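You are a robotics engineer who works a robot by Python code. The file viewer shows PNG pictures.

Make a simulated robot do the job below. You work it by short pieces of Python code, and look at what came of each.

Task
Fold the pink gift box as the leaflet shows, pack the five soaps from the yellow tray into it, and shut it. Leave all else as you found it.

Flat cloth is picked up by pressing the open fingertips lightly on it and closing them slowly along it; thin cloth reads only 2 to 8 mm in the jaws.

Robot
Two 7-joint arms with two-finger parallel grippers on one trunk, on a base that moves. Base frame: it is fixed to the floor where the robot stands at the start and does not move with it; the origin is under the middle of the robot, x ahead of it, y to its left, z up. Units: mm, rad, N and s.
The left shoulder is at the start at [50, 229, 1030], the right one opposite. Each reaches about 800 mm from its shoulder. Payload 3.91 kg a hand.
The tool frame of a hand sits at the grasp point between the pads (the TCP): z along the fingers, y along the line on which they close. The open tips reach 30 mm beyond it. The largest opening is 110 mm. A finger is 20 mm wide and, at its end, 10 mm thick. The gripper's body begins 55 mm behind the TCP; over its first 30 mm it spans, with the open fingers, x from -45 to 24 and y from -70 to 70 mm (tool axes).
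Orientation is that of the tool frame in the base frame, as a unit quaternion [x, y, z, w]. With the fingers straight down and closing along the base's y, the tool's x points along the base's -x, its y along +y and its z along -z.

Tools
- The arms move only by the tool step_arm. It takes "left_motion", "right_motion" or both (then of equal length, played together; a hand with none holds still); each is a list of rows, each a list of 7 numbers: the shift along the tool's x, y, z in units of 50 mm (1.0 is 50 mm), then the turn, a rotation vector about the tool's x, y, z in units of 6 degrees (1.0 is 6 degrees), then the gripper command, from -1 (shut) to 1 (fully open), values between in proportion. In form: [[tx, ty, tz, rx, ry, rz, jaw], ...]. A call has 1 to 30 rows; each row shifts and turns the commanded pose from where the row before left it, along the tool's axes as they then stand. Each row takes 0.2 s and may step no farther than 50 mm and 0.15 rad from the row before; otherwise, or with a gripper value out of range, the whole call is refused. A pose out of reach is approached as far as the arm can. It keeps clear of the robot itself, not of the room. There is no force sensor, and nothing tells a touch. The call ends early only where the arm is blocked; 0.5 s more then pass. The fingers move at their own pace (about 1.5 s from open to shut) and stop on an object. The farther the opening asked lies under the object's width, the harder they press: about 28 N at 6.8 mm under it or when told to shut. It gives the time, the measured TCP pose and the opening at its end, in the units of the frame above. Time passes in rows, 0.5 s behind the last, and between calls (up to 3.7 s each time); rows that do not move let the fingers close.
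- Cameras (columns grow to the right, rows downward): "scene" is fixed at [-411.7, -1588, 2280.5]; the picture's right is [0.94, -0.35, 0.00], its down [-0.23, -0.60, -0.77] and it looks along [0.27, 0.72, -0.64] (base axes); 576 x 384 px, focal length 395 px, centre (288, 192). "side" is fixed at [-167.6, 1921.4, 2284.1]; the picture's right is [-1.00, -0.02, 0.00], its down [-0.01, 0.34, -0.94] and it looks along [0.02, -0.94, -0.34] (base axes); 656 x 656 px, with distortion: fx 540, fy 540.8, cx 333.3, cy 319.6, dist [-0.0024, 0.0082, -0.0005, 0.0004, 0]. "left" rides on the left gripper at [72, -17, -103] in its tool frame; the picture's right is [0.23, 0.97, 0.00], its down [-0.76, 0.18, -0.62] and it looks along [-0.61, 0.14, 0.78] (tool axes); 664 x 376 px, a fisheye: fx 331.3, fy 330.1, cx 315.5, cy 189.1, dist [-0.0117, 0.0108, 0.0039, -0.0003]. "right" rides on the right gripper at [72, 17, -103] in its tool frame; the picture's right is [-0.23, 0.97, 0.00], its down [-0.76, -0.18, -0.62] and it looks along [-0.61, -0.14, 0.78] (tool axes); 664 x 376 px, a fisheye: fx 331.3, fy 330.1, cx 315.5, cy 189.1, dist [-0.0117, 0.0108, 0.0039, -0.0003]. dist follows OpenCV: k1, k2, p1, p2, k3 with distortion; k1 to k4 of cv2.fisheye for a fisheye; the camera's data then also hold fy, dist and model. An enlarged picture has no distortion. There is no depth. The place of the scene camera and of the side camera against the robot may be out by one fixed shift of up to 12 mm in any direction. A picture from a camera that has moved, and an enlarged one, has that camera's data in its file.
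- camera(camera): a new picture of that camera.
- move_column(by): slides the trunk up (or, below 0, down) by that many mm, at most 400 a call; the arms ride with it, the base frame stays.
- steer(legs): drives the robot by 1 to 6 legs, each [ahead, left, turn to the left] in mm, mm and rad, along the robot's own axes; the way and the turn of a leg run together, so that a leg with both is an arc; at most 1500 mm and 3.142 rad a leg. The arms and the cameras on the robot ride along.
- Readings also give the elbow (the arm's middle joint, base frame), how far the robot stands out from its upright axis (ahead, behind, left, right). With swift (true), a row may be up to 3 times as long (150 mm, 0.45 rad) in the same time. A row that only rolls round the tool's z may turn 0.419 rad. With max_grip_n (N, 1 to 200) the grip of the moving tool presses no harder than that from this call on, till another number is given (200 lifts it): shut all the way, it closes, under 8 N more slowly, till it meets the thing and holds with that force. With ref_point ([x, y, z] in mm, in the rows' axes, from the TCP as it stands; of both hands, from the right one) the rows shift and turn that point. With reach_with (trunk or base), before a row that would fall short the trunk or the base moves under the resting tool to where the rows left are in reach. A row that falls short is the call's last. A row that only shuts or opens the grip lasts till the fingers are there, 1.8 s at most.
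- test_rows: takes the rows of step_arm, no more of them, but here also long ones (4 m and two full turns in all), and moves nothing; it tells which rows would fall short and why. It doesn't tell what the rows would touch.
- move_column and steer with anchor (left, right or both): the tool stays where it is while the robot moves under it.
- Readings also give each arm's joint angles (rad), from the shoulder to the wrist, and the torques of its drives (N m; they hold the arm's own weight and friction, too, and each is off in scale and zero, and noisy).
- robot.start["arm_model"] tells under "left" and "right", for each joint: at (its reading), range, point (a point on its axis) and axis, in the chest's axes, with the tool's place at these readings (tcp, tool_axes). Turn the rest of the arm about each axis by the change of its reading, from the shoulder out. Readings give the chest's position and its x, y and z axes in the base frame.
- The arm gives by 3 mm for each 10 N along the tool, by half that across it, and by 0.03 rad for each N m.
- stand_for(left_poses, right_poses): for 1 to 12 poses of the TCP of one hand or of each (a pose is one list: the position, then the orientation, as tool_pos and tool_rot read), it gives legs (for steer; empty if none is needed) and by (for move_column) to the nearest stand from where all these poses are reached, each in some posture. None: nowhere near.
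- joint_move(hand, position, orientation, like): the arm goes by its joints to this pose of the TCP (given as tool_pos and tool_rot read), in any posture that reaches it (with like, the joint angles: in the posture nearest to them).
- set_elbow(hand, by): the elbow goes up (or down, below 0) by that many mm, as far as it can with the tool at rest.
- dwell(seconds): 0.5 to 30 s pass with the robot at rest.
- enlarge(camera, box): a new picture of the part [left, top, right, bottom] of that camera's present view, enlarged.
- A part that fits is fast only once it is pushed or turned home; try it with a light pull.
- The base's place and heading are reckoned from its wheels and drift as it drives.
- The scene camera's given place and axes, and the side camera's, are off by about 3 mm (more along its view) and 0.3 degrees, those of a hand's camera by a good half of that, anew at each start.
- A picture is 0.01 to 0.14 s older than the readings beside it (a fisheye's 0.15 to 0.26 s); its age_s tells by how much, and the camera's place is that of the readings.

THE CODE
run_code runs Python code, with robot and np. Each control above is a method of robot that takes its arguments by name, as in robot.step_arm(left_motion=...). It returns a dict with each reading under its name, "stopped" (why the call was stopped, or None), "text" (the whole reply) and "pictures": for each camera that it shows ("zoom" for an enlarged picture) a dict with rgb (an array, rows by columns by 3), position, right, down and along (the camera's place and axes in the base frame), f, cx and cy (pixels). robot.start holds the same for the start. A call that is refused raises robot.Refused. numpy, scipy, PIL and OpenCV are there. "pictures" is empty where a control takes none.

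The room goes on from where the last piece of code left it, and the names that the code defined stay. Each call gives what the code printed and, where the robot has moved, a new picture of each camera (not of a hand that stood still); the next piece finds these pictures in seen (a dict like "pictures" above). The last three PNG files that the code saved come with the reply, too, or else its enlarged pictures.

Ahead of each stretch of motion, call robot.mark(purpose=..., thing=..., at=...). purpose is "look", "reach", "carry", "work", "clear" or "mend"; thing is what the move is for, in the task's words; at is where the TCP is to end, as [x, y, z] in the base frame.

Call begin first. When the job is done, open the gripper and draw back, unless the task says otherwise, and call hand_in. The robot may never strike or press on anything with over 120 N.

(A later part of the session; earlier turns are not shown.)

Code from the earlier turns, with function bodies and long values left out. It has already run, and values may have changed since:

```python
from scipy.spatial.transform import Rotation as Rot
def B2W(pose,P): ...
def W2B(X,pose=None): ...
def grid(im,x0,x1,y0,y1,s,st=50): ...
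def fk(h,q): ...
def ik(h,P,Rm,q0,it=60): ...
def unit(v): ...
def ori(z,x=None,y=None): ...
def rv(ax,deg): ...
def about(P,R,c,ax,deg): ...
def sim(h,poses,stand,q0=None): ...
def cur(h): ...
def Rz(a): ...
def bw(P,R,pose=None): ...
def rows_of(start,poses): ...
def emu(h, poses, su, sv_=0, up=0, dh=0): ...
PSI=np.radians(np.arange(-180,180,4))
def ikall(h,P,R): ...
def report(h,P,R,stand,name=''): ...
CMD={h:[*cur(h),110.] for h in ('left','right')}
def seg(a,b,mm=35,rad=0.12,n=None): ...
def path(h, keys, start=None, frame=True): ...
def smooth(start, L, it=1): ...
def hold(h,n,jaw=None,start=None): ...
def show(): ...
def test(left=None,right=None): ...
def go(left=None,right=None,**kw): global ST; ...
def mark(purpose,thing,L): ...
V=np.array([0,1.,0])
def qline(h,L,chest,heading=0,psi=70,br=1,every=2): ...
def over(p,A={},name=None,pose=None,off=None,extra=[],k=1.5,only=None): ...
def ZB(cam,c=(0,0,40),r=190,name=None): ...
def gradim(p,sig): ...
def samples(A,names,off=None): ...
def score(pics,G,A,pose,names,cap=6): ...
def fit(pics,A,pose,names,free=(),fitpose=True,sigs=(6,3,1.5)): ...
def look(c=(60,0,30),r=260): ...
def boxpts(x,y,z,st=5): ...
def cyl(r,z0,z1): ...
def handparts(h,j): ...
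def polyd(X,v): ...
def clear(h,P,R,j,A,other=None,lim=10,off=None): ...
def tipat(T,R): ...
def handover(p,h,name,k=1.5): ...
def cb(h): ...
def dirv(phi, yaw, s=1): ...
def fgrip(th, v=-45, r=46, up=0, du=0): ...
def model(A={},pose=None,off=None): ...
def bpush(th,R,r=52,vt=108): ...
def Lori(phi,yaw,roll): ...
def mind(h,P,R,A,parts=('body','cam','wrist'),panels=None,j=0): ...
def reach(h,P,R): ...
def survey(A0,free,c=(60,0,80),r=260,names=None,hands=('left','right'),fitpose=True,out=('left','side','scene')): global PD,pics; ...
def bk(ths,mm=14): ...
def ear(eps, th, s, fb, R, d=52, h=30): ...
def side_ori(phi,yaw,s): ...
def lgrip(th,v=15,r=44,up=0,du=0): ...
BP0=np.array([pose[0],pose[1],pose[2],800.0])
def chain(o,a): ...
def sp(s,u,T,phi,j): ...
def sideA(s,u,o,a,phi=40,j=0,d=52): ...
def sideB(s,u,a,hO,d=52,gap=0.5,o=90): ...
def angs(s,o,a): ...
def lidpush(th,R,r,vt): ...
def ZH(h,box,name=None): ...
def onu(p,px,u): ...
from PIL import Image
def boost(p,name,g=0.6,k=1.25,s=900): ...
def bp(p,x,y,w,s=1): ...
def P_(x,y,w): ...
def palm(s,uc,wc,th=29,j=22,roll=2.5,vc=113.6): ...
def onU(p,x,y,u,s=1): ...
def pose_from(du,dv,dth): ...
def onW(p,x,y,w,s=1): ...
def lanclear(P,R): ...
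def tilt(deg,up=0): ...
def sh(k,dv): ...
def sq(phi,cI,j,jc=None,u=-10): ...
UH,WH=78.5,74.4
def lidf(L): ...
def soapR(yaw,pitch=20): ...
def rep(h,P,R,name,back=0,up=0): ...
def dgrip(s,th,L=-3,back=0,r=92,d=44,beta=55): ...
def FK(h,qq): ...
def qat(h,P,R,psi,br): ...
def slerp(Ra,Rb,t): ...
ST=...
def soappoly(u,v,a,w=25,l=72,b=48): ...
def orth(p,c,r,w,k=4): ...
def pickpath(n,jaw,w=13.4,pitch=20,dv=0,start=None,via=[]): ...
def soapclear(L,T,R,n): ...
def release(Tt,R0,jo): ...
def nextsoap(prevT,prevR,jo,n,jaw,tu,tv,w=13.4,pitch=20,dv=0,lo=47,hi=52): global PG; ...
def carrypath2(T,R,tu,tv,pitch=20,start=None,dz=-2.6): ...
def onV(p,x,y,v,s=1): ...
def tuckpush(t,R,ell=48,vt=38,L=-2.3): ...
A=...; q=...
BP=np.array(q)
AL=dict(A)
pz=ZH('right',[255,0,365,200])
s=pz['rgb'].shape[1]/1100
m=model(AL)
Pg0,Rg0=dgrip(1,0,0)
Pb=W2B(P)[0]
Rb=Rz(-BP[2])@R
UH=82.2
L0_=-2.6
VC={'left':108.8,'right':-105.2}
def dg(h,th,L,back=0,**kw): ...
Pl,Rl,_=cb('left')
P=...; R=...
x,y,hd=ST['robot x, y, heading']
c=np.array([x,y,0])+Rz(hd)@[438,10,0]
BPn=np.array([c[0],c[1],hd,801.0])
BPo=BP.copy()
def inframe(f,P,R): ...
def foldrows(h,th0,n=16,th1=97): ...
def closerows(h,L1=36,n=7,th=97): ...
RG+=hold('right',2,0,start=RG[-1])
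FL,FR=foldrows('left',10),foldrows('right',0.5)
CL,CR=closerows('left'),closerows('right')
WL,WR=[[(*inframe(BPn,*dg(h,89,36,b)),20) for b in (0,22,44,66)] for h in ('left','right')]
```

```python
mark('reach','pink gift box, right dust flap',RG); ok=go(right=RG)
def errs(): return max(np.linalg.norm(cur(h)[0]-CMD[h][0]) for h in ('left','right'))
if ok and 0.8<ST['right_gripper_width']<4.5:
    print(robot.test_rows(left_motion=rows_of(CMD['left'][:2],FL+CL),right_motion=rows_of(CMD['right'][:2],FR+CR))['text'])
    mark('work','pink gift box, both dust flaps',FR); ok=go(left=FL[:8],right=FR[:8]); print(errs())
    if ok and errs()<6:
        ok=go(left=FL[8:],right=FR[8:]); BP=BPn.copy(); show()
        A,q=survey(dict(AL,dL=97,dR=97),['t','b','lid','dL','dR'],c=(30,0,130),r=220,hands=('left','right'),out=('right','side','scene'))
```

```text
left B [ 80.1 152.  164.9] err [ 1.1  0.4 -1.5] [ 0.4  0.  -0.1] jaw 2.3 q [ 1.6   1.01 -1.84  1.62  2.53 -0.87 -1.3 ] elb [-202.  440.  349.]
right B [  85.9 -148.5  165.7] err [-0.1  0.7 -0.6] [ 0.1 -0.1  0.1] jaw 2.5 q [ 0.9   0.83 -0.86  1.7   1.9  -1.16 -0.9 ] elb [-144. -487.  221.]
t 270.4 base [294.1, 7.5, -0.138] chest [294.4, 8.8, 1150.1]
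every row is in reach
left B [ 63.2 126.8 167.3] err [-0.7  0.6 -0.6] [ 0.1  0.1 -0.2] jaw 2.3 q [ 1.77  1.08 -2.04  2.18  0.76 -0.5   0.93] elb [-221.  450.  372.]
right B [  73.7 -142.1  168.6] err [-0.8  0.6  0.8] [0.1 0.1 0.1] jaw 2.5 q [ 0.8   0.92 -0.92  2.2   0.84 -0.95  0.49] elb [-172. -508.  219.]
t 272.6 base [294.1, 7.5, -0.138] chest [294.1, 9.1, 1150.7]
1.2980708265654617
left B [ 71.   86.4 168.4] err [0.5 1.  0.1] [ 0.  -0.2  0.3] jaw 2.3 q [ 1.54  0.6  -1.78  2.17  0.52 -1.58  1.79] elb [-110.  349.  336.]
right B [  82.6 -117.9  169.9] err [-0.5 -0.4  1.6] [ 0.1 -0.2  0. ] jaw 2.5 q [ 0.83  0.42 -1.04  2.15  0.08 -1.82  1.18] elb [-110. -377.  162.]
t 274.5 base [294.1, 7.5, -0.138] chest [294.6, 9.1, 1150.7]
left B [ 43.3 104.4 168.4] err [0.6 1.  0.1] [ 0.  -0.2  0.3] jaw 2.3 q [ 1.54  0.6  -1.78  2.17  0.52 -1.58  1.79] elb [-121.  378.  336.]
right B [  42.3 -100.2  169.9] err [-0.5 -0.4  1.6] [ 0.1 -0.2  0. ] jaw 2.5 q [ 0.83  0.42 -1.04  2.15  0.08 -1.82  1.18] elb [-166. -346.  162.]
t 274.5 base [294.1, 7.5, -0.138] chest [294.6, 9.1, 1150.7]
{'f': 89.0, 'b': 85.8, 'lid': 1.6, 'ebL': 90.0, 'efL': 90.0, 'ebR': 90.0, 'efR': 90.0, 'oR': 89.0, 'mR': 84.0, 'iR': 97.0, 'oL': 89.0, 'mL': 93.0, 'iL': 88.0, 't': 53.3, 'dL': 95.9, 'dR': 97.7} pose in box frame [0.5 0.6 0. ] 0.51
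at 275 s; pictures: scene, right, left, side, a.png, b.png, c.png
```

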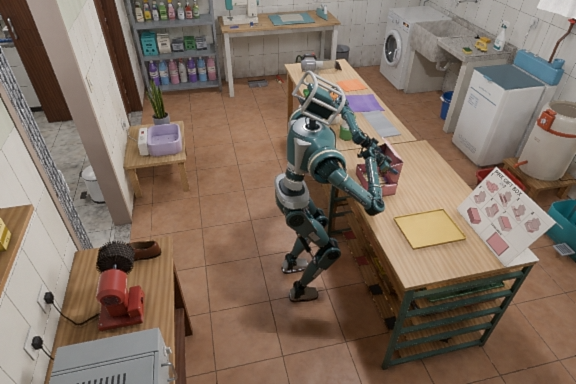

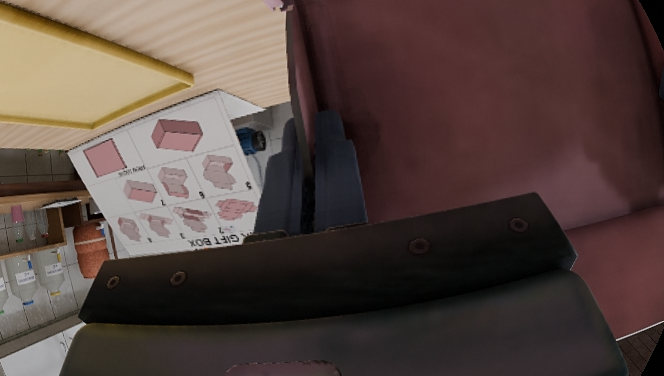

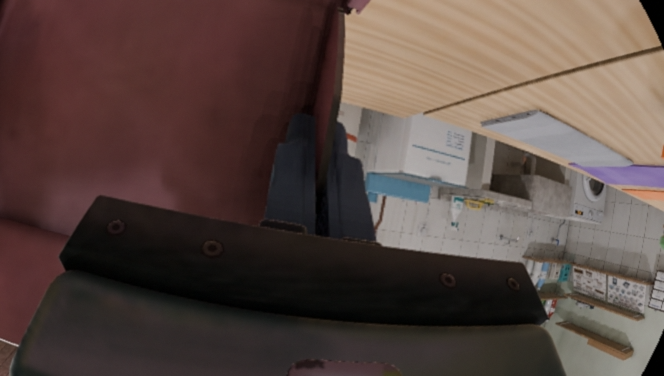

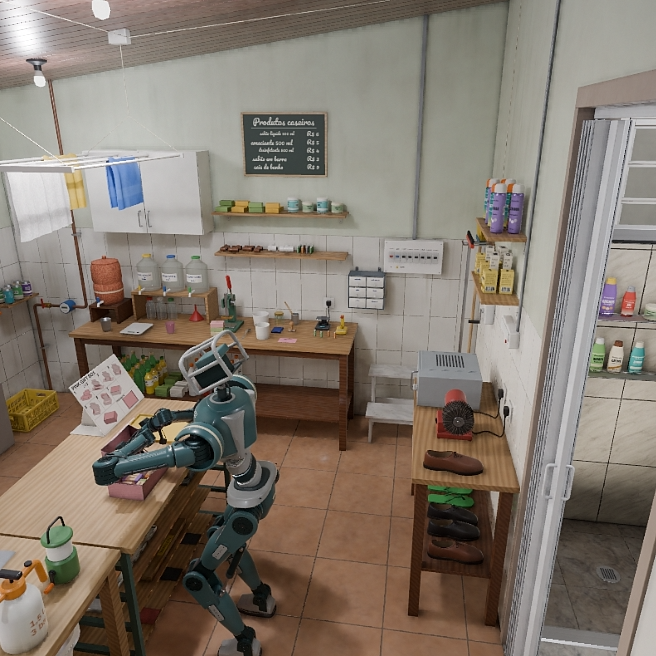

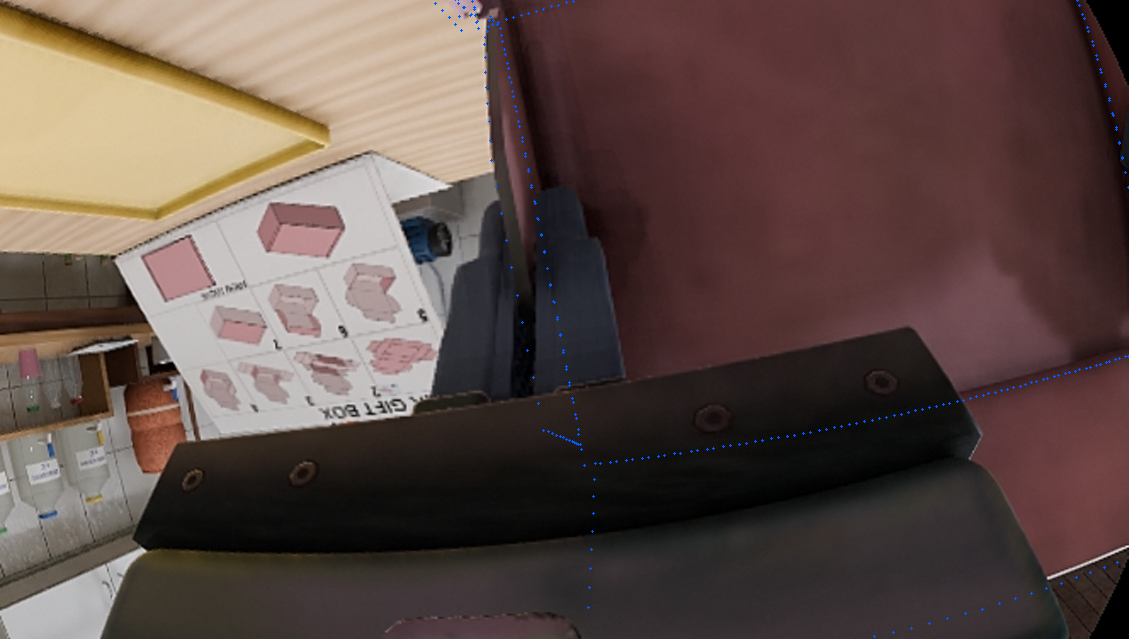

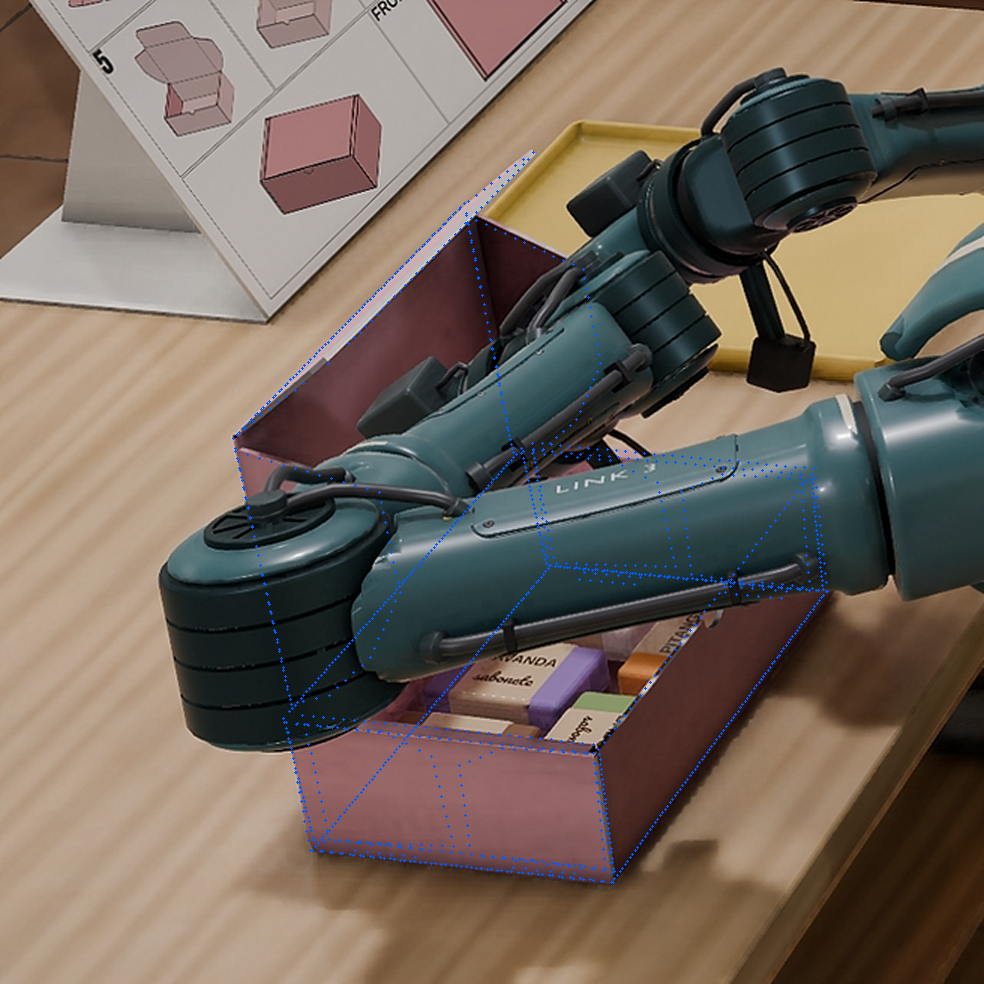

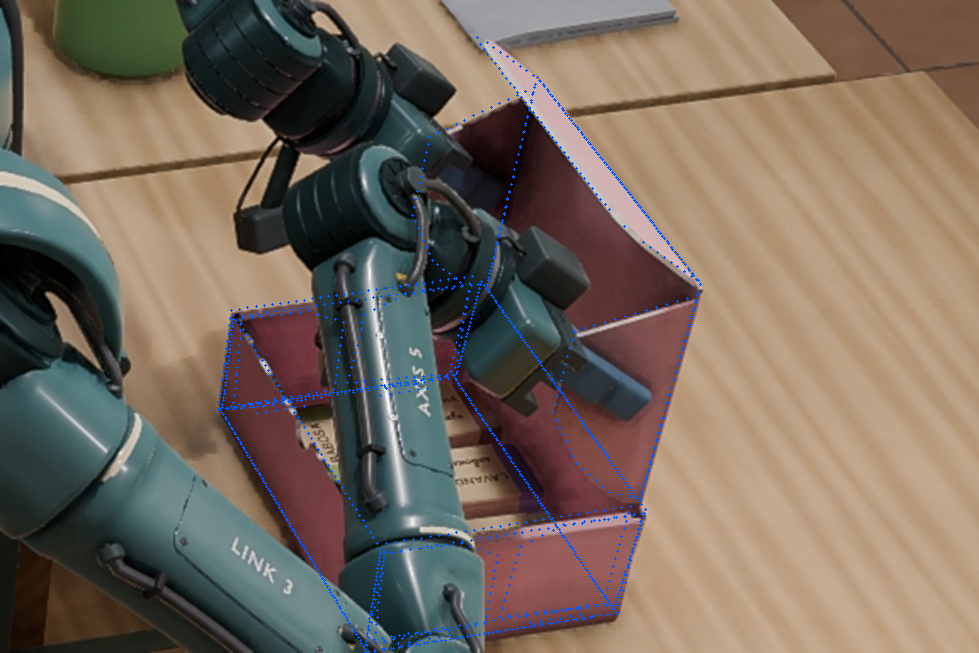

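```python
AL=dict(A)
mark('work','pink gift box, lid with its dust flaps',CR); ok=go(left=CL[:4],right=CR[:4]); print(errs())
if ok and errs()<6: ok=go(left=CL[4:],right=CR[4:])
A,q=survey(dict(AL,b=88,lid=38),['t','b','lid','dL','dR'],c=(0,0,100),r=200,hands=('left','right'),out=('right','side','scene'))
```

```text
left B [ 11.1 102.  147.1] err [ 0.7 -1.4  0.5] [ 0.1 -0.3  0.3] jaw 2.3 q [ 1.41  0.53 -2.02  2.25 -0.08 -1.82  2.02] elb [-117.  365.  294.]
right B [  8.3 -98.4 145.8] err [-2.1  1.4 -0.8] [ 0.1 -0.1 -0.4] jaw 2.5 q [ 0.7   0.52 -1.32  2.22 -0.49 -1.68  1.4 ] elb [-203. -374.  138.]
t 275.9 base [294.1, 7.5, -0.138] chest [294.4, 9.4, 1151.5]
2.6170057290806508
left B [ -7.8 102.5 124. ] err [-0.6 -1.   0.8] [ 0.1 -0.3 -0.1] jaw 2.3 q [ 1.23  0.48 -2.13  2.14 -0.55 -1.96  2.05] elb [-127.  349.  245.]
right B [ -7.6 -98.2 123.1] err [-0.4  1.6 -0.1] [ 0.1 -0.3  0.3] jaw 2.5 q [ 0.62  0.55 -1.49  2.11 -0.93 -1.61  1.61] elb [-226. -384.  127.]
t 276.9 base [294.1, 7.5, -0.138] chest [294.7, 9.6, 1150.0]
{'f': 89.0, 'b': 87.6, 'lid': 38.9, 'ebL': 90.0, 'efL': 90.0, 'ebR': 90.0, 'efR': 90.0, 'oR': 89.0, 'mR': 84.0, 'iR': 97.0, 'oL': 89.0, 'mL': 93.0, 'iL': 88.0, 't': 49.7, 'dL': 97.2, 'dR': 94.6} pose in box frame [ 5.9 -0.2  0. ] 0.56
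at 277 s; pictures: scene, right, left, side, a.png, b.png, c.png
```

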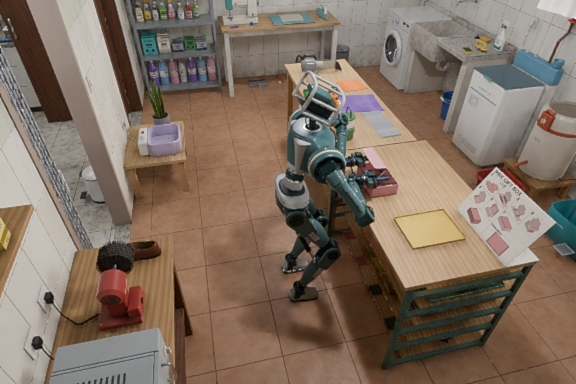

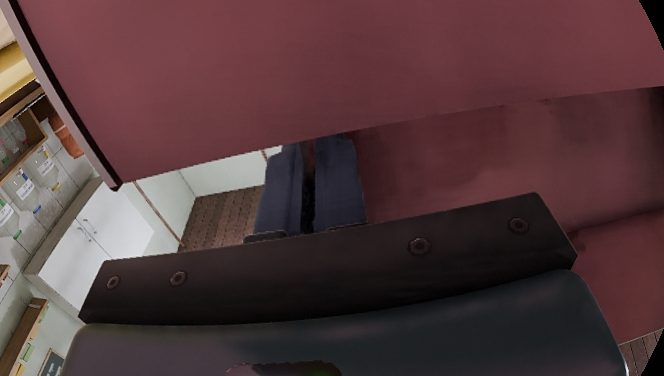

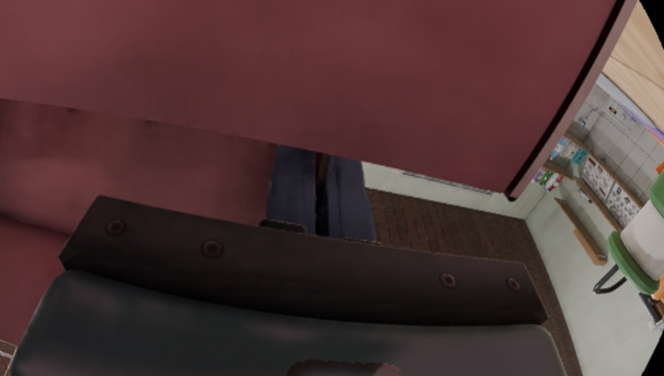

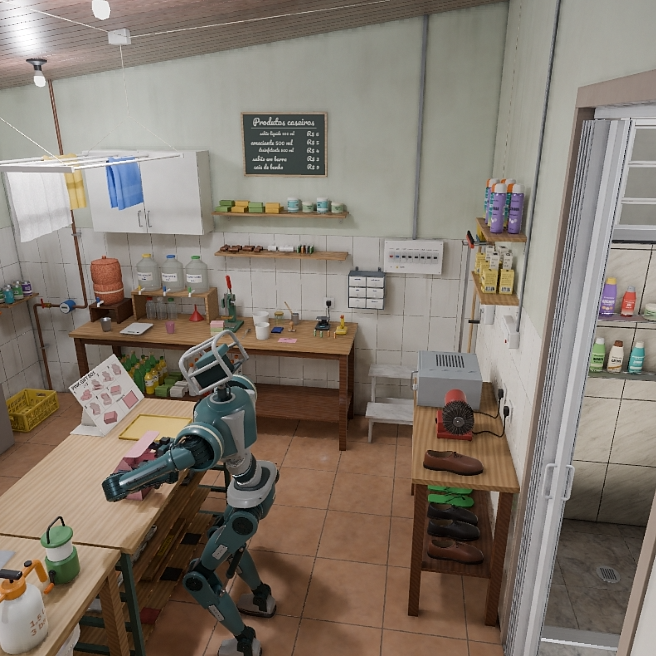

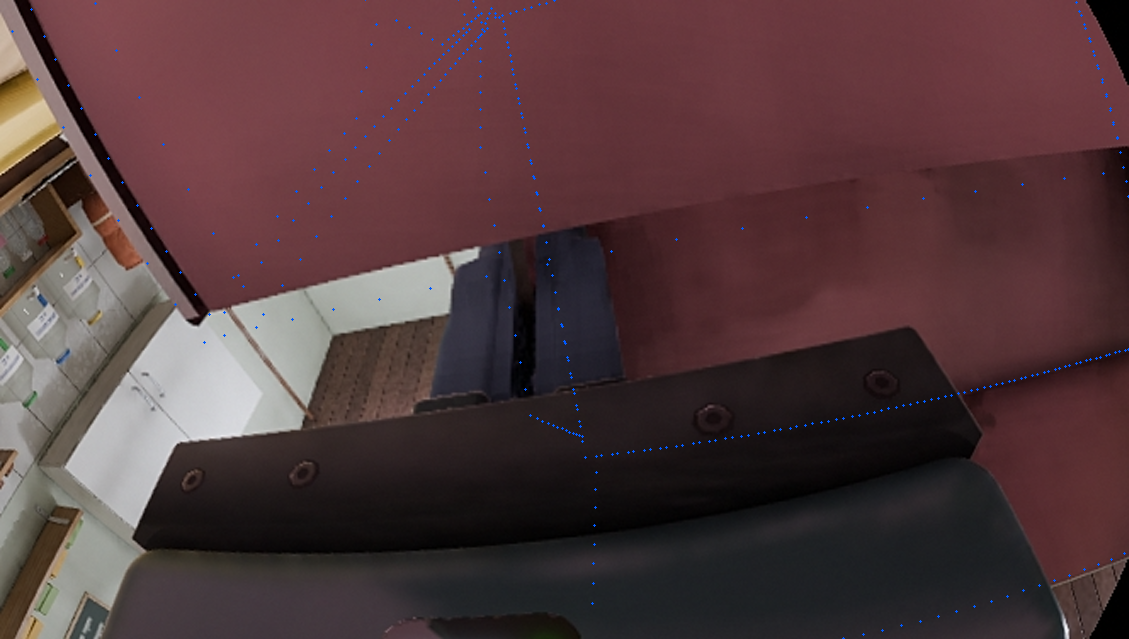

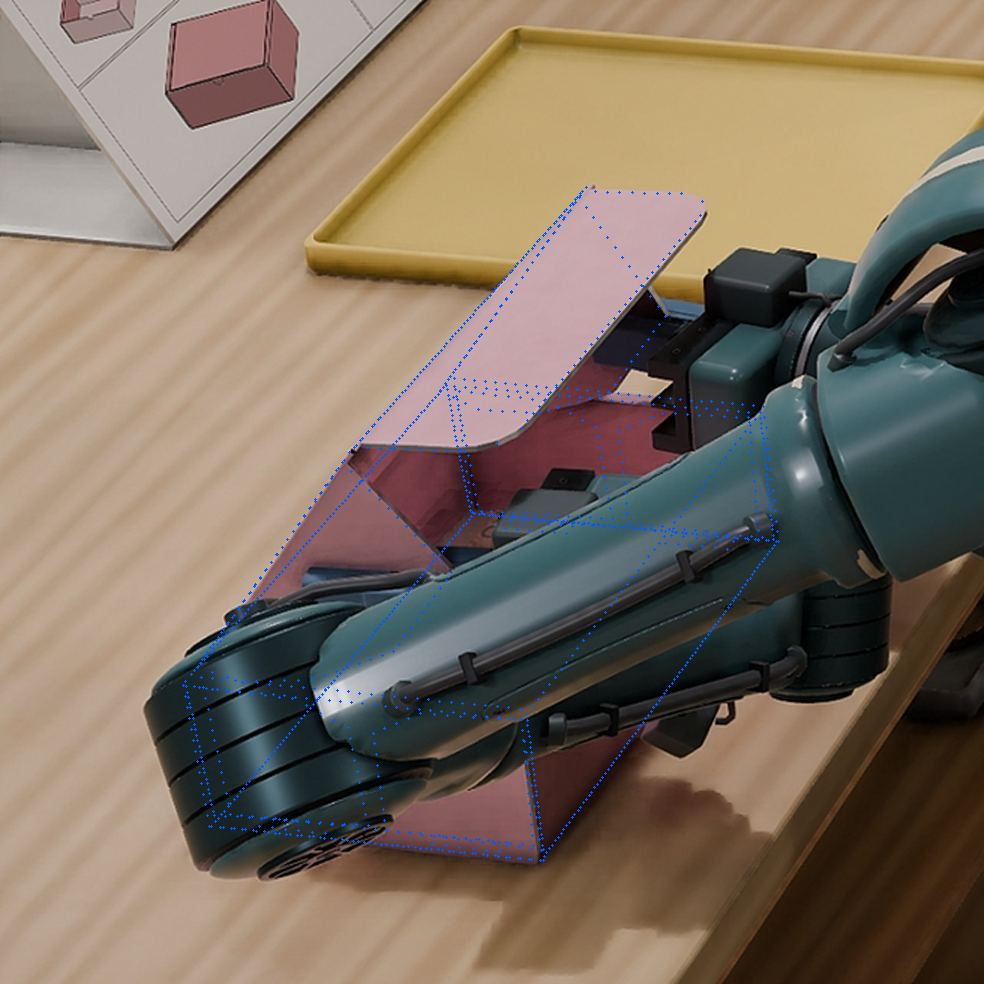

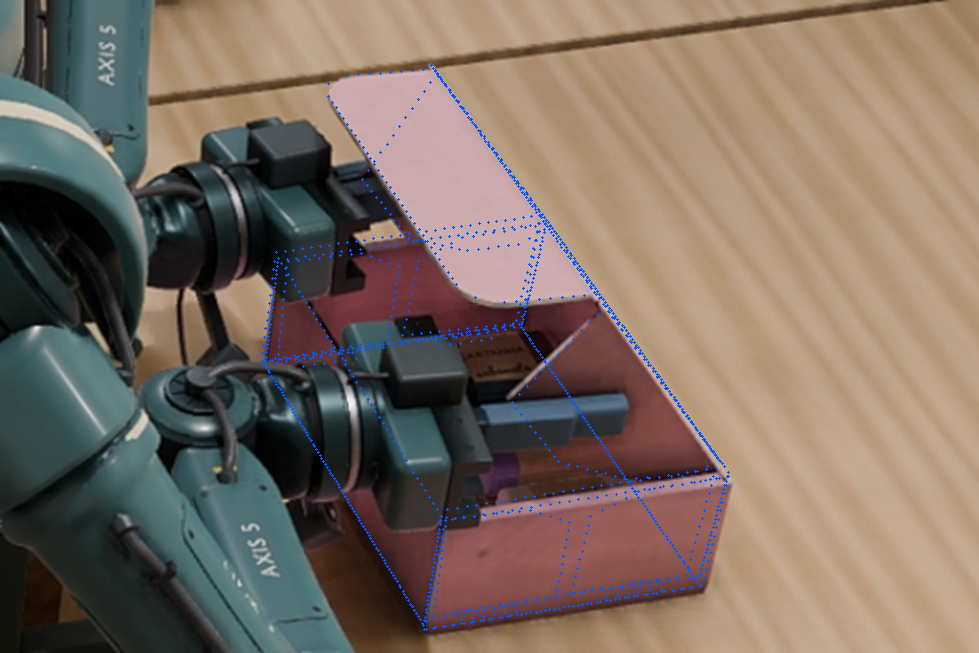

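```python
show()
p=ZB('scene',(20,0,100),200,'a.png'); p2=ZB('side',(20,0,100),220,'b.png')
pl=robot.camera(camera='left')['pictures']['left']; pr=robot.camera(camera='right')['pictures']['right']
Image.fromarray(np.vstack([pl['rgb'],pr['rgb']])).resize((996,1128)).save('c.png')
```

```text
left B [ -7.8 102.5 124. ] err [-0.6 -1.   0.8] [ 0.1 -0.3 -0.1] jaw 2.3 q [ 1.23  0.48 -2.13  2.14 -0.55 -1.96  2.05] elb [-127.  349.  245.]
right B [ -7.6 -98.2 123.1] err [-0.4  1.6 -0.1] [ 0.1 -0.3  0.3] jaw 2.5 q [ 0.62  0.55 -1.49  2.11 -0.93 -1.61  1.61] elb [-226. -384.  127.]
t 276.9 base [294.1, 7.5, -0.138] chest [294.7, 9.6, 1150.0]
at 277 s; pictures: a.png, b.png, c.png
```

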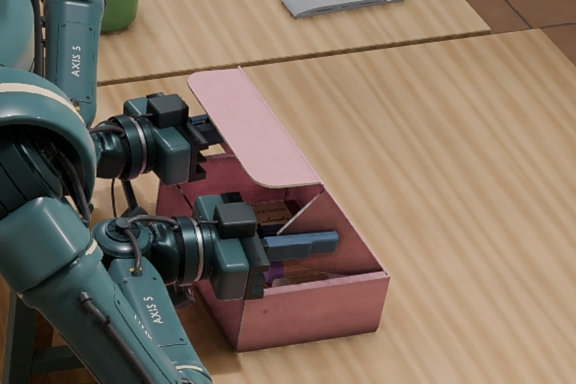

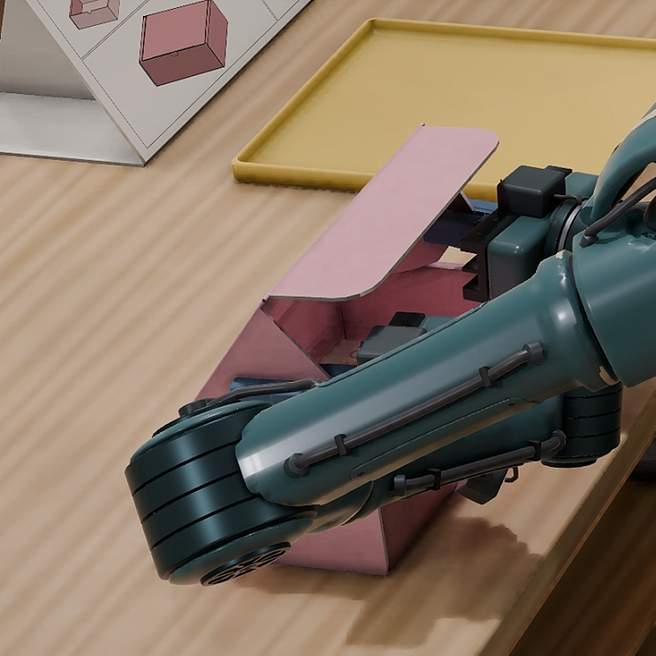

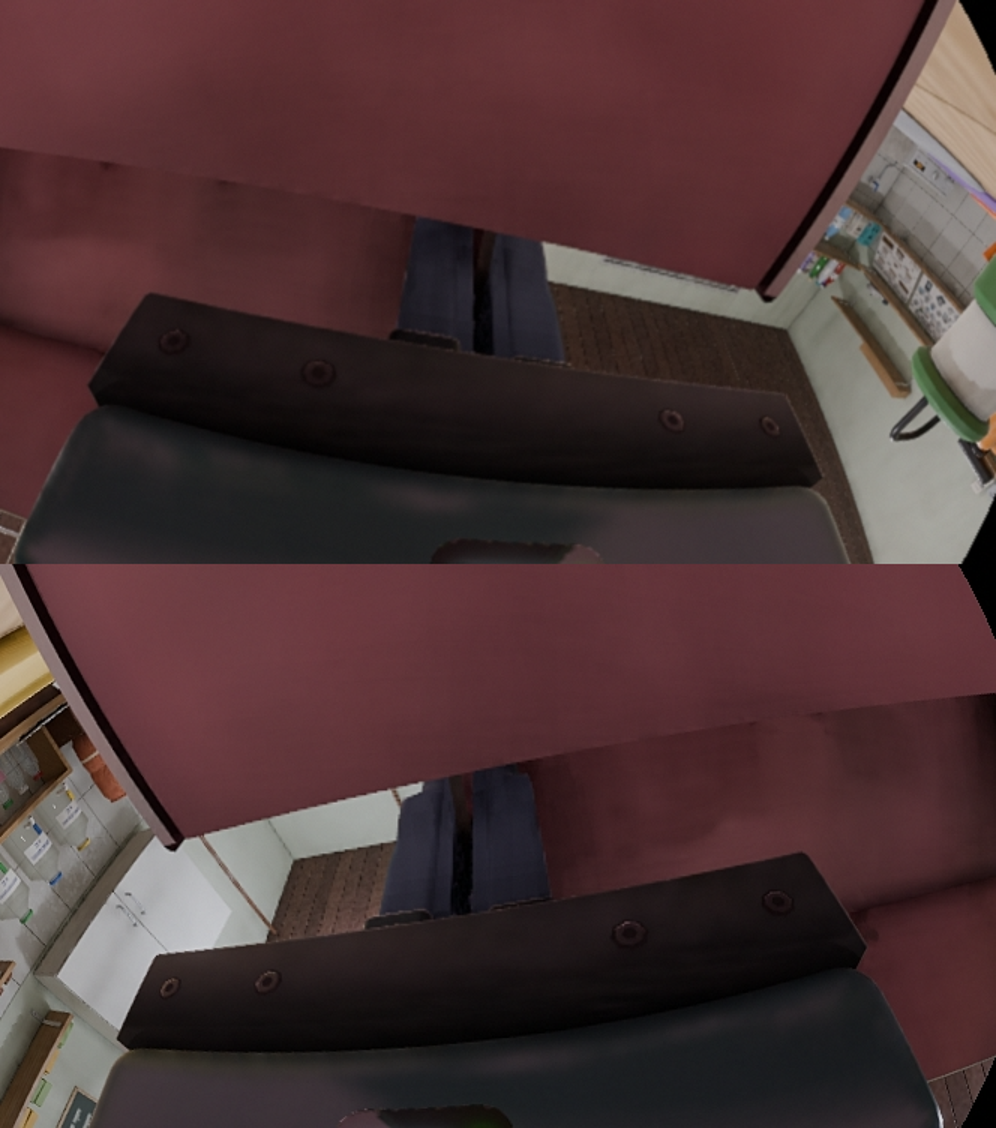

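```python
def strad(L,t,a,b=48,vt=-5,sx=1,gapb=0,gapf=0):
    er,ef=lidf(L); tr=np.radians(t); e=er*np.cos(tr)+ef*np.sin(tr); n=er*np.sin(tr)-ef*np.cos(tr)
    C=np.array([UH,vt,WH])+149.5*er
    Pf=C+b*e+(1.4+gapf)*n; Pb=C-a*er-(1.4+gapb)*ef
    y=unit(Pb-Pf); z=np.array([y[2],0,-y[0]]); R=ori(z,x=sx*V)
    return (Pf+Pb)/2-30*z,R,float(np.linalg.norm(Pb-Pf))
def pitch(R): return np.degrees(np.arctan2(R[0,2],-R[2,2]))
def tucktip(L,t):
    er,ef=lidf(L); tr=np.radians(t); return np.array([UH,0,WH])+149.5*er+67*(er*np.cos(tr)+ef*np.sin(tr))
for L,t,a in [(36.5,70,20),(36.5,78,27),(42,88,33),(48,98,38),(54,105,42),(59,108,44),(64,108,44),(68,106,44)]:
    P,R,j=strad(L,t,a); print(L,t,a,P.round(1),round(pitch(R),1),round(j,1),'tip',tucktip(L,t).round(1))
    for sx in (1,-1):
        P,R,j=strad(L,t,a,sx=sx); rep('right',P,R,'   sx%d'%sx)
P,R,j=cb('right'); rep('right',P,R,'now')
print(np.degrees(PSI)[:3],len(PSI))
print([ (j['range']) for j in robot.start['arm_model']['right']['joints']] if 'joints' in robot.start['arm_model']['right'] else robot.start['arm_model']['right'])
```

```text
36.5 70 20 [-21.9  -5.  210.8] -2.8 59.5 tip [-71.    0.  175.5]
   sx1 | q6- psi 92..164 best 0.32 [ 2.3  0.1 -2.2  1.6  2.4 -1.1  2.7] | q6+ psi 68..164 best 0.63 [ 1.9  0.2 -1.8  1.6 -1.2  1.4 -0.2]
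   sx-1 | q6- psi 68..164 best 0.63 [ 1.9  0.2 -1.8  1.6  2.  -1.4 -0.2] | q6+ psi 92..164 best 0.32 [ 2.3  0.1 -2.2  1.6 -0.8  1.1  2.7]
36.5 78 27 [-19.2  -5.  204.8] -2.1 61.5 tip [-67.7   0.  166.8]
   sx1 | q6- psi 68..68,92..164 best 0.31 [ 2.2  0.1 -2.2  1.6  2.3 -1.1  2.7] | q6+ psi 68..164 best 0.63 [ 1.9  0.2 -1.8  1.6 -1.2  1.4 -0.2]
   sx-1 | q6- psi 68..164 best 0.63 [ 1.9  0.2 -1.8  1.6  1.9 -1.4 -0.2] | q6+ psi 68..68,92..164 best 0.31 [ 2.2  0.1 -2.2  1.6 -0.8  1.1  2.7]
42 88 33 [-28.2  -5.  188.7] 5.8 61.1 tip [-69.2   0.  142.4]
   sx1 | q6- psi 132..168 best 0.20 [ 2.4 -0.  -2.4  1.8  2.3 -0.8  2.8] | q6+ psi 64..168 best 0.65 [ 1.9  0.3 -1.8  1.8 -1.4  1.4 -0.1]
   sx-1 | q6- psi 64..168 best 0.65 [ 1.9  0.3 -1.8  1.8  1.7 -1.4 -0.1] | q6+ psi 132..168 best 0.20 [ 2.4 -0.  -2.4  1.8 -0.8  0.8  2.8]
48 98 38 [-35.7  -5.  171.8] 14.3 59.0 tip [-66.4   0.  118.9]
   sx1 | q6- psi 164..172 best 0.08 [ 2.5 -0.2 -2.5  1.9  2.4 -0.5  2.9] | q6+ psi 64..172 best 0.59 [ 1.8  0.3 -1.8  1.9 -1.7  1.4  0.1]
   sx-1 | q6- psi 64..172 best 0.59 [ 1.8  0.3 -1.8  1.9  1.5 -1.4  0.1] | q6+ psi 164..172 best 0.08 [ 2.5 -0.2 -2.5  1.9 -0.8  0.5  2.9]
54 105 42 [-41.5  -5.  156.3] 21.3 57.2 tip [-62.8   0.   99.7]
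   sx1 | q6- psi 96..164 best 0.16 [ 2.2  0.1 -2.2  2.   1.6 -0.9 -2.8] | q6+ psi 64..176 best 0.51 [ 1.7  0.3 -1.7  2.  -1.9  1.5  0.2]
   sx-1 | q6- psi 64..176 best 0.51 [ 1.7  0.3 -1.7  2.   1.3 -1.5  0.2] | q6+ psi 96..164 best 0.16 [ 2.2  0.1 -2.2  2.  -1.6  0.9 -2.8]
59 108 44 [-46.1  -5.  144.3] 26.3 56.4 tip [-61.    0.   86.1]
   sx1 | q6- psi 84..172 best 0.34 [ 2.2  0.  -2.2  2.1  1.4 -0.9 -2.7] | q6+ psi 59..172 best 0.45 [ 1.6  0.3 -1.7  2.1 -2.1  1.5  0.3]
   sx-1 | q6- psi 59..172 best 0.45 [ 1.6  0.3 -1.7  2.1  1.1 -1.5  0.3] | q6+ psi 84..172 best 0.34 [ 2.2  0.  -2.2  2.1 -1.7  0.9 -2.7]
64 108 44 [-51.7  -5.  132.9] 31.3 56.4 tip [-61.5   0.   73.6]
   sx1 | q6- psi 80..168 best 0.40 [ 2.   0.1 -2.1  2.1  1.2 -1.2 -2.6] | q6+ psi 59..168 best 0.40 [ 1.6  0.2 -1.8  2.1 -2.2  1.6  0.3]
   sx-1 | q6- psi 59..168 best 0.40 [ 1.6  0.2 -1.8  2.1  1.  -1.6  0.3] | q6+ psi 80..168 best 0.40 [ 2.   0.1 -2.1  2.1 -2.   1.2 -2.6]
68 106 44 [-55.8  -5.  123.8] 34.2 57.7 tip [-63.4   0.   63.8]
   sx1 | q6- psi -12..0,80..168 best 0.38 [ 1.8  0.2 -2.   2.1  1.  -1.4 -2.6] | q6+ psi -12..0,59..168 best 0.38 [ 1.6  0.2 -1.8  2.1 -2.3  1.6  0.4]
   sx-1 | q6- psi -12..0,59..168 best 0.38 [ 1.6  0.2 -1.8  2.1  0.9 -1.6  0.4] | q6+ psi -12..0,80..168 best 0.38 [ 1.8  0.2 -2.   2.1 -2.1  1.4 -2.6]
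now | q6- psi -36..88 best 0.41 [-0.2  0.  -0.6  2.1 -1.3 -0.7  1.1] | q6+ psi -36..88 best 0.41 [-0.2  0.  -0.6  2.1  1.8  0.7 -2. ]
[-180. -176. -172.] 90
{'at': [1.51058, 0.75957, -1.05889, 2.03121, -1.39085, 2.00992, -1.84115], 'range': [[-1.15192, 2.96706], [-0.40143, 2.56563], [-2.56563, 2.56563], [0.03491, 2.51327], [-2.86234, 2.86234], [-2.00713, 2.00713], [-3.00197, 3.00197]], 'point': [[50.0, -164.6, 0.0], [50.0, -229.0, 0.0], [117.3, -293.0, -4.1], [287.0, -429.8, -4.5], [328.7, -352.8, 39.6], [378.0, -174.8, 126.3], [378.0, -174.8, 71.3]], 'axis': [[0.0, -1.0, 0.0], [-0.0602, 0.0, -0.9982], [0.7239, -0.6886, -0.0436], [-0.2842, -0.3552, 0.8905], [0.2416, 0.8723, 0.4251], [-0.9637, 0.2669, -0.0002], [0.0001, -0.0002, -1.0]], 'slides': [False, False, False, False, False, False, False], 'tcp': [378.0, -174.9, -63.7], 'tool_axes': [[-1.0, -0.0001, -0.0001], [-0.0001, 1.0, -0.0002], [0.0001, -0.0002, -1.0]]}
at 277 s; pictures: none, as the robot has not moved
```

```python
OFF=np.eye(4); OFF[0,3]=4.5
AN=dict(A); AN.update(dL=90,dR=89,t=52)
P0,R0=dg('right',90,36); P1,R1=dg('right',90,36,66)
Ps,Rs,js=strad(36.5,54,14,sx=-1,gapf=0,gapb=0); print(Ps,pitch(Rs),js)
Pe,Re,je=strad(36.5,76,25.5,sx=-1); print(Pe,pitch(Re),je)
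REL=path('right',[(P0,R0,0,3,0.06)]); REL+=hold('right',3,20,REL[-1])
WD=path('right',[(P1,R1,20,22)],start=REL[-1])
from scipy.interpolate import CubicSpline
K=np.array([P1,P1+[-22,-32,22],[-98,-150,200],[-72,-110,262],[-35,-40,272],[Pe[0]-1,Pe[1],248]])
d=np.r_[0,np.cumsum(np.linalg.norm(np.diff(K,axis=0),axis=1))]; cs=CubicSpline(d/d[-1],K)
n=19; UP=[]
Rm=ori([0.15,0,-1],x=[-1,-0.55,0])
for i in range(1,n+1):
    s=i/n; t=np.clip((s-0.03)/0.92,0,1)
    UP.append((*bw(cs(s),slerp(R1,Re,t)),20+(je+3-20)*np.clip((s-0.25)/0.6,0,1)))
print('rot total',np.degrees(np.linalg.norm(Rot.from_matrix(Re@R1.T).as_rotvec())))
lb=cb('left')
for P,R,j in (REL+WD+UP)[4:]:
    Pb=W2B(P)[0]; Rb=Rz(-BP[2])@R; print(Pb.round(),round(j),clear('right',Pb,Rb,j,AN,other=(lb[0],lb[1],3),lim=14,off=OFF))
test(right=REL+WD+UP)
```

```text
[-20.17  -5.   219.28] -11.223289911761817 58.583654811863596
[-19.75  -5.   206.18] -2.4245114343934153 61.230166805789736
rot total 121.99644941463444
[  -7. -105.  123.] 20 f+/lid 13, f+/dR 10, f-/dR 6
[  -7. -105.  123.] 20 f+/lid 13, f+/dR 10, f-/dR 6
[ -24. -105.  123.] 20 f+/dR 10, f-/dR 6
[ -40. -105.  122.] 20 f+/dR 11, f-/dR 6
[ -57. -105.  122.] 20 f+/dR 11, f-/dR 6
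[ -73. -105.  122.] 20 f+/dR 12, f-/dR 8
[ -84. -119.  126.] 20 f+/dR 14
[ -91. -130.  135.] 20 
[ -96. -139.  147.] 20 
[ -99. -146.  161.] 20 
[-100. -150.  177.] 21 
[ -99. -150.  194.] 25 
[ -96. -148.  210.] 29 
[ -92. -143.  225.] 33 
[ -87. -135.  238.] 36 
[ -81. -125.  250.] 40 
[ -74. -113.  260.] 44 
[ -66. -100.  268.] 48 
[-59. -86. 273.] 52 
[-51. -72. 275.] 56 
[-43. -57. 276.] 60 
[-36. -43. 273.] 64 
[-30. -29. 268.] 64 
[-25. -16. 259.] 64 
[-21.  -5. 248.] 64 
test right 29 / 1 right hand would fall short: row 13, 14, 15, 16, 17, 18, 19, 20, 21, 22, 23, 24, 25, 26, 27, 28 (row 13: joint 4 at its end (1 is at the shoulder); short by 9.0 mm and 0.07 rad; another posture of the arm reaches the last pose; with reach_with the robot looks for a place from which the rows are in reach)
at 277 s; pictures: scene, side
```

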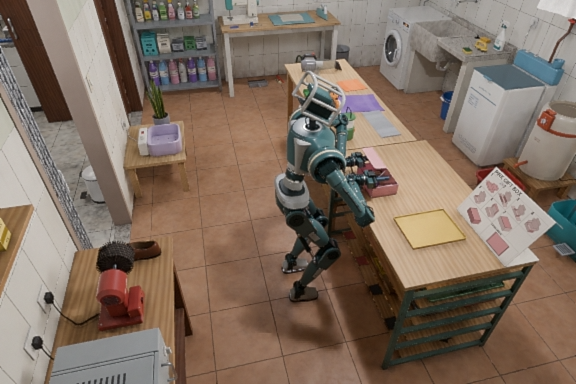

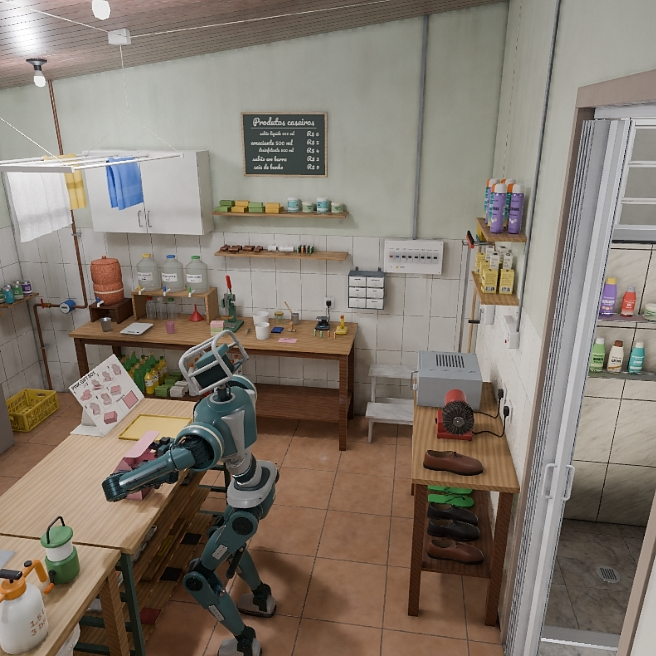

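```python
SH={'right':W2B(np.array(ST['chest position'])+Rz(BP[2])@[50,-229,0])[0],'left':W2B(np.array(ST['chest position'])+Rz(BP[2])@[50,229,0])[0]}; print(SH)
def Rpr(p,roll,lean=0):
    p=np.radians(p); R=ori([np.cos(p),lean,-np.sin(p)],x=[-np.sin(p),0,-np.cos(p)]); return R@rv([0,0,1],roll)
print(Rpr(90,-90).round(2),Re.round(2))
from scipy.interpolate import PchipInterpolator
T1=P1+30*R1[:,2]
KK=np.array([[*T1,1,0,0],[-54,-88,124,12,0,-.05],[-68,-68,132,30,-4,-.1],[-88,-52,156,50,-18,-.1],[-100,-42,188,66,-38,-.06],[-92,-32,218,78,-58,-.02],[-58,-18,230,87,-77,0],[Pe[0]-1.5,-5,218,92.4,-90,0]],float)
ss=np.array([0,1,2.2,3.8,5.4,7,8.6,10.2]); cs=PchipInterpolator(ss/ss[-1],KK); n=20; UP=[]
for i in range(1,n+1):
    k=cs(i/n); R=Rpr(k[3],k[4],k[5]); UP.append((*bw(tipat(k[:3],R),R),20+(je+3-20)*np.clip((i/n-0.62)/0.35,0,1)))
prev=WD[-1]
for P,R,j in UP:
    Pb=W2B(P)[0]; Rb=Rz(-BP[2])@R; print(Pb.round(),round(j),'d',np.linalg.norm(Pb-190*Rb[:,2]-SH['right']).round(),'rot',np.linalg.norm(Rot.from_matrix(R@prev[1].T).as_rotvec()).round(2),clear('right',Pb,Rb,j,AN,other=(lb[0],lb[1],3),lim=18,off=OFF)); prev=(P,R)
test(right=REL+WD+UP)
```

```text
{'right': array([-387.69, -236.84,  349.  ]), 'left': array([-387.69,  221.16,  349.  ])}
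[[-0. -1.  0.]
 [-1.  0.  0.]
 [-0. -0. -1.]] [[ 0.   -1.   -0.04]
 [-1.    0.    0.  ]
 [ 0.    0.04 -1.  ]]
[-79. -96. 126.] 20 d 277.0 rot 0.13 f-/dR 8
[-83. -86. 130.] 20 d 268.0 rot 0.11 f-/dR 13
[-88. -76. 137.] 20 d 260.0 rot 0.14 
[-93. -67. 144.] 20 d 256.0 rot 0.15 
[-97. -61. 153.] 20 d 253.0 rot 0.14 
[-102.  -55.  163.] 20 d 254.0 rot 0.14 
[-106.  -51.  174.] 20 d 259.0 rot 0.15 
[-109.  -47.  185.] 20 d 266.0 rot 0.14 f-/t 18
[-111.  -44.  197.] 20 d 274.0 rot 0.15 f-/t 14
[-113.  -42.  209.] 20 d 283.0 rot 0.15 f-/t 10
[-111.  -39.  220.] 20 d 296.0 rot 0.14 f-/t 9
[-107.  -36.  232.] 20 d 310.0 rot 0.14 f-/t 14
[-102.  -34.  242.] 24 d 325.0 rot 0.13 
[-96. -30. 249.] 30 d 341.0 rot 0.13 
[-85. -26. 254.] 36 d 361.0 rot 0.13 
[-71. -22. 259.] 43 d 382.0 rot 0.12 
[-58. -17. 260.] 49 d 402.0 rot 0.1 
[-45. -13. 258.] 55 d 419.0 rot 0.09 
[-33.  -9. 254.] 62 d 435.0 rot 0.08 
[-20.  -5. 248.] 64 d 450.0 rot 0.07 
test right 30 / 1 right hand would fall short: row 16, 17, 18, 19, 20, 21, 22, 23, 24, 25, 26, 27, 28, 29, 30 (row 16: the arm would meet the robot's body; short by 5.0 mm and 0.052 rad; another posture of the arm reaches the last pose; with reach_with the robot looks for a place from which the rows are in reach)
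at 277 s; pictures: scene, side
```

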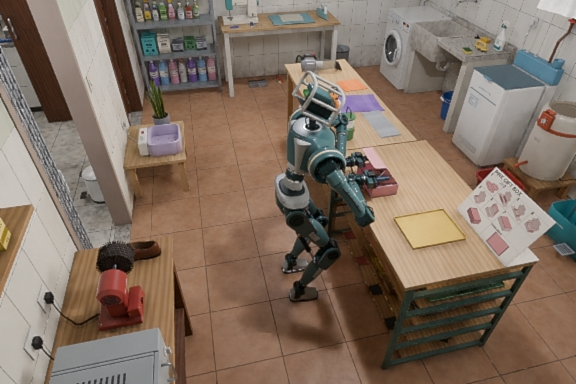

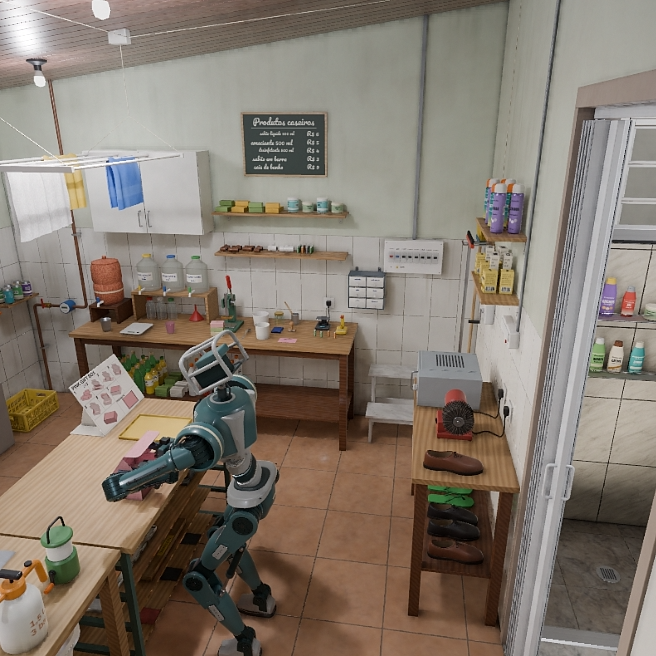

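```python
def mkUP(KK,ss,n,j0=20,j1=64,ja=0.55,verbose=True):
    cs=PchipInterpolator(np.array(ss)/ss[-1],np.array(KK,float)); out=[]
    for i in range(1,n+1):
        k=cs(i/n); R=Rpr(k[3],k[4],k[5]); out.append((*bw(tipat(k[:3],R),R),j0+(j1-j0)*np.clip((i/n-ja)/0.35,0,1)))
    return out
def audit(h,L,prev,AA,other=None,lim=16):
    for P,R,j in L:
        Pb=W2B(P)[0]; Rb=Rz(-BP[2])@R; print(Pb.round(),round(j),'d',np.linalg.norm(Pb-190*Rb[:,2]-SH[h]).round(),'step',np.linalg.norm(P-prev[0]).round(),np.linalg.norm(Rot.from_matrix(R@prev[1].T).as_rotvec()).round(2),clear(h,Pb,Rb,j,AA,other=other,lim=lim,off=OFF)); prev=(P,R)
KK=[[*T1,1,0,0],[-46,-140,126,5,0,-.05],[-25,-178,132,14,-4,-.1],[0,-192,146,34,-18,-.12],[8,-180,180,57,-38,-.1],[2,-145,216,75,-58,-.05],[-10,-80,230,86,-77,0],[Pe[0]-1.5,-5,218,92.4,-90,0]]
UP=mkUP(KK,[0,0.9,2,3.6,5.2,6.8,8.4,10],20)
audit('right',UP,WD[-1],AN,(lb[0],lb[1],3))
test(right=REL+WD+UP)
```

```text
[ -76. -124.  126.] 20 d 273.0 step 19.0 0.07 f+/dR 5
[ -75. -142.  129.] 20 d 258.0 step 18.0 0.05 f+/dR 16
[ -66. -162.  134.] 20 d 246.0 step 22.0 0.08 
[ -54. -175.  139.] 20 d 237.0 step 19.0 0.1 
[ -44. -181.  145.] 20 d 230.0 step 13.0 0.12 
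[ -34. -186.  153.] 20 d 228.0 step 13.0 0.14 
[ -26. -188.  161.] 20 d 232.0 step 12.0 0.16 
[ -20. -187.  171.] 20 d 241.0 step 12.0 0.16 body/t 14
[ -14. -184.  185.] 20 d 257.0 step 15.0 0.18 
[ -10. -179.  200.] 20 d 279.0 step 16.0 0.18 
[  -7. -173.  213.] 20 d 301.0 step 15.0 0.16 
[  -6. -164.  227.] 26 d 324.0 step 17.0 0.16 
[  -6. -152.  240.] 33 d 346.0 step 17.0 0.15 
[  -6. -138.  248.] 39 d 364.0 step 16.0 0.14 
[  -8. -119.  254.] 45 d 381.0 step 20.0 0.13 
[-10. -98. 259.] 51 d 396.0 step 22.0 0.12 
[-13. -76. 260.] 58 d 410.0 step 22.0 0.1 
[-15. -53. 258.] 64 d 424.0 step 23.0 0.09 
[-17. -30. 254.] 64 d 437.0 step 24.0 0.08 
[-20.  -5. 248.] 64 d 450.0 step 26.0 0.07 
test right 30 / 1 every row is in reach
at 277 s; pictures: scene, side
```

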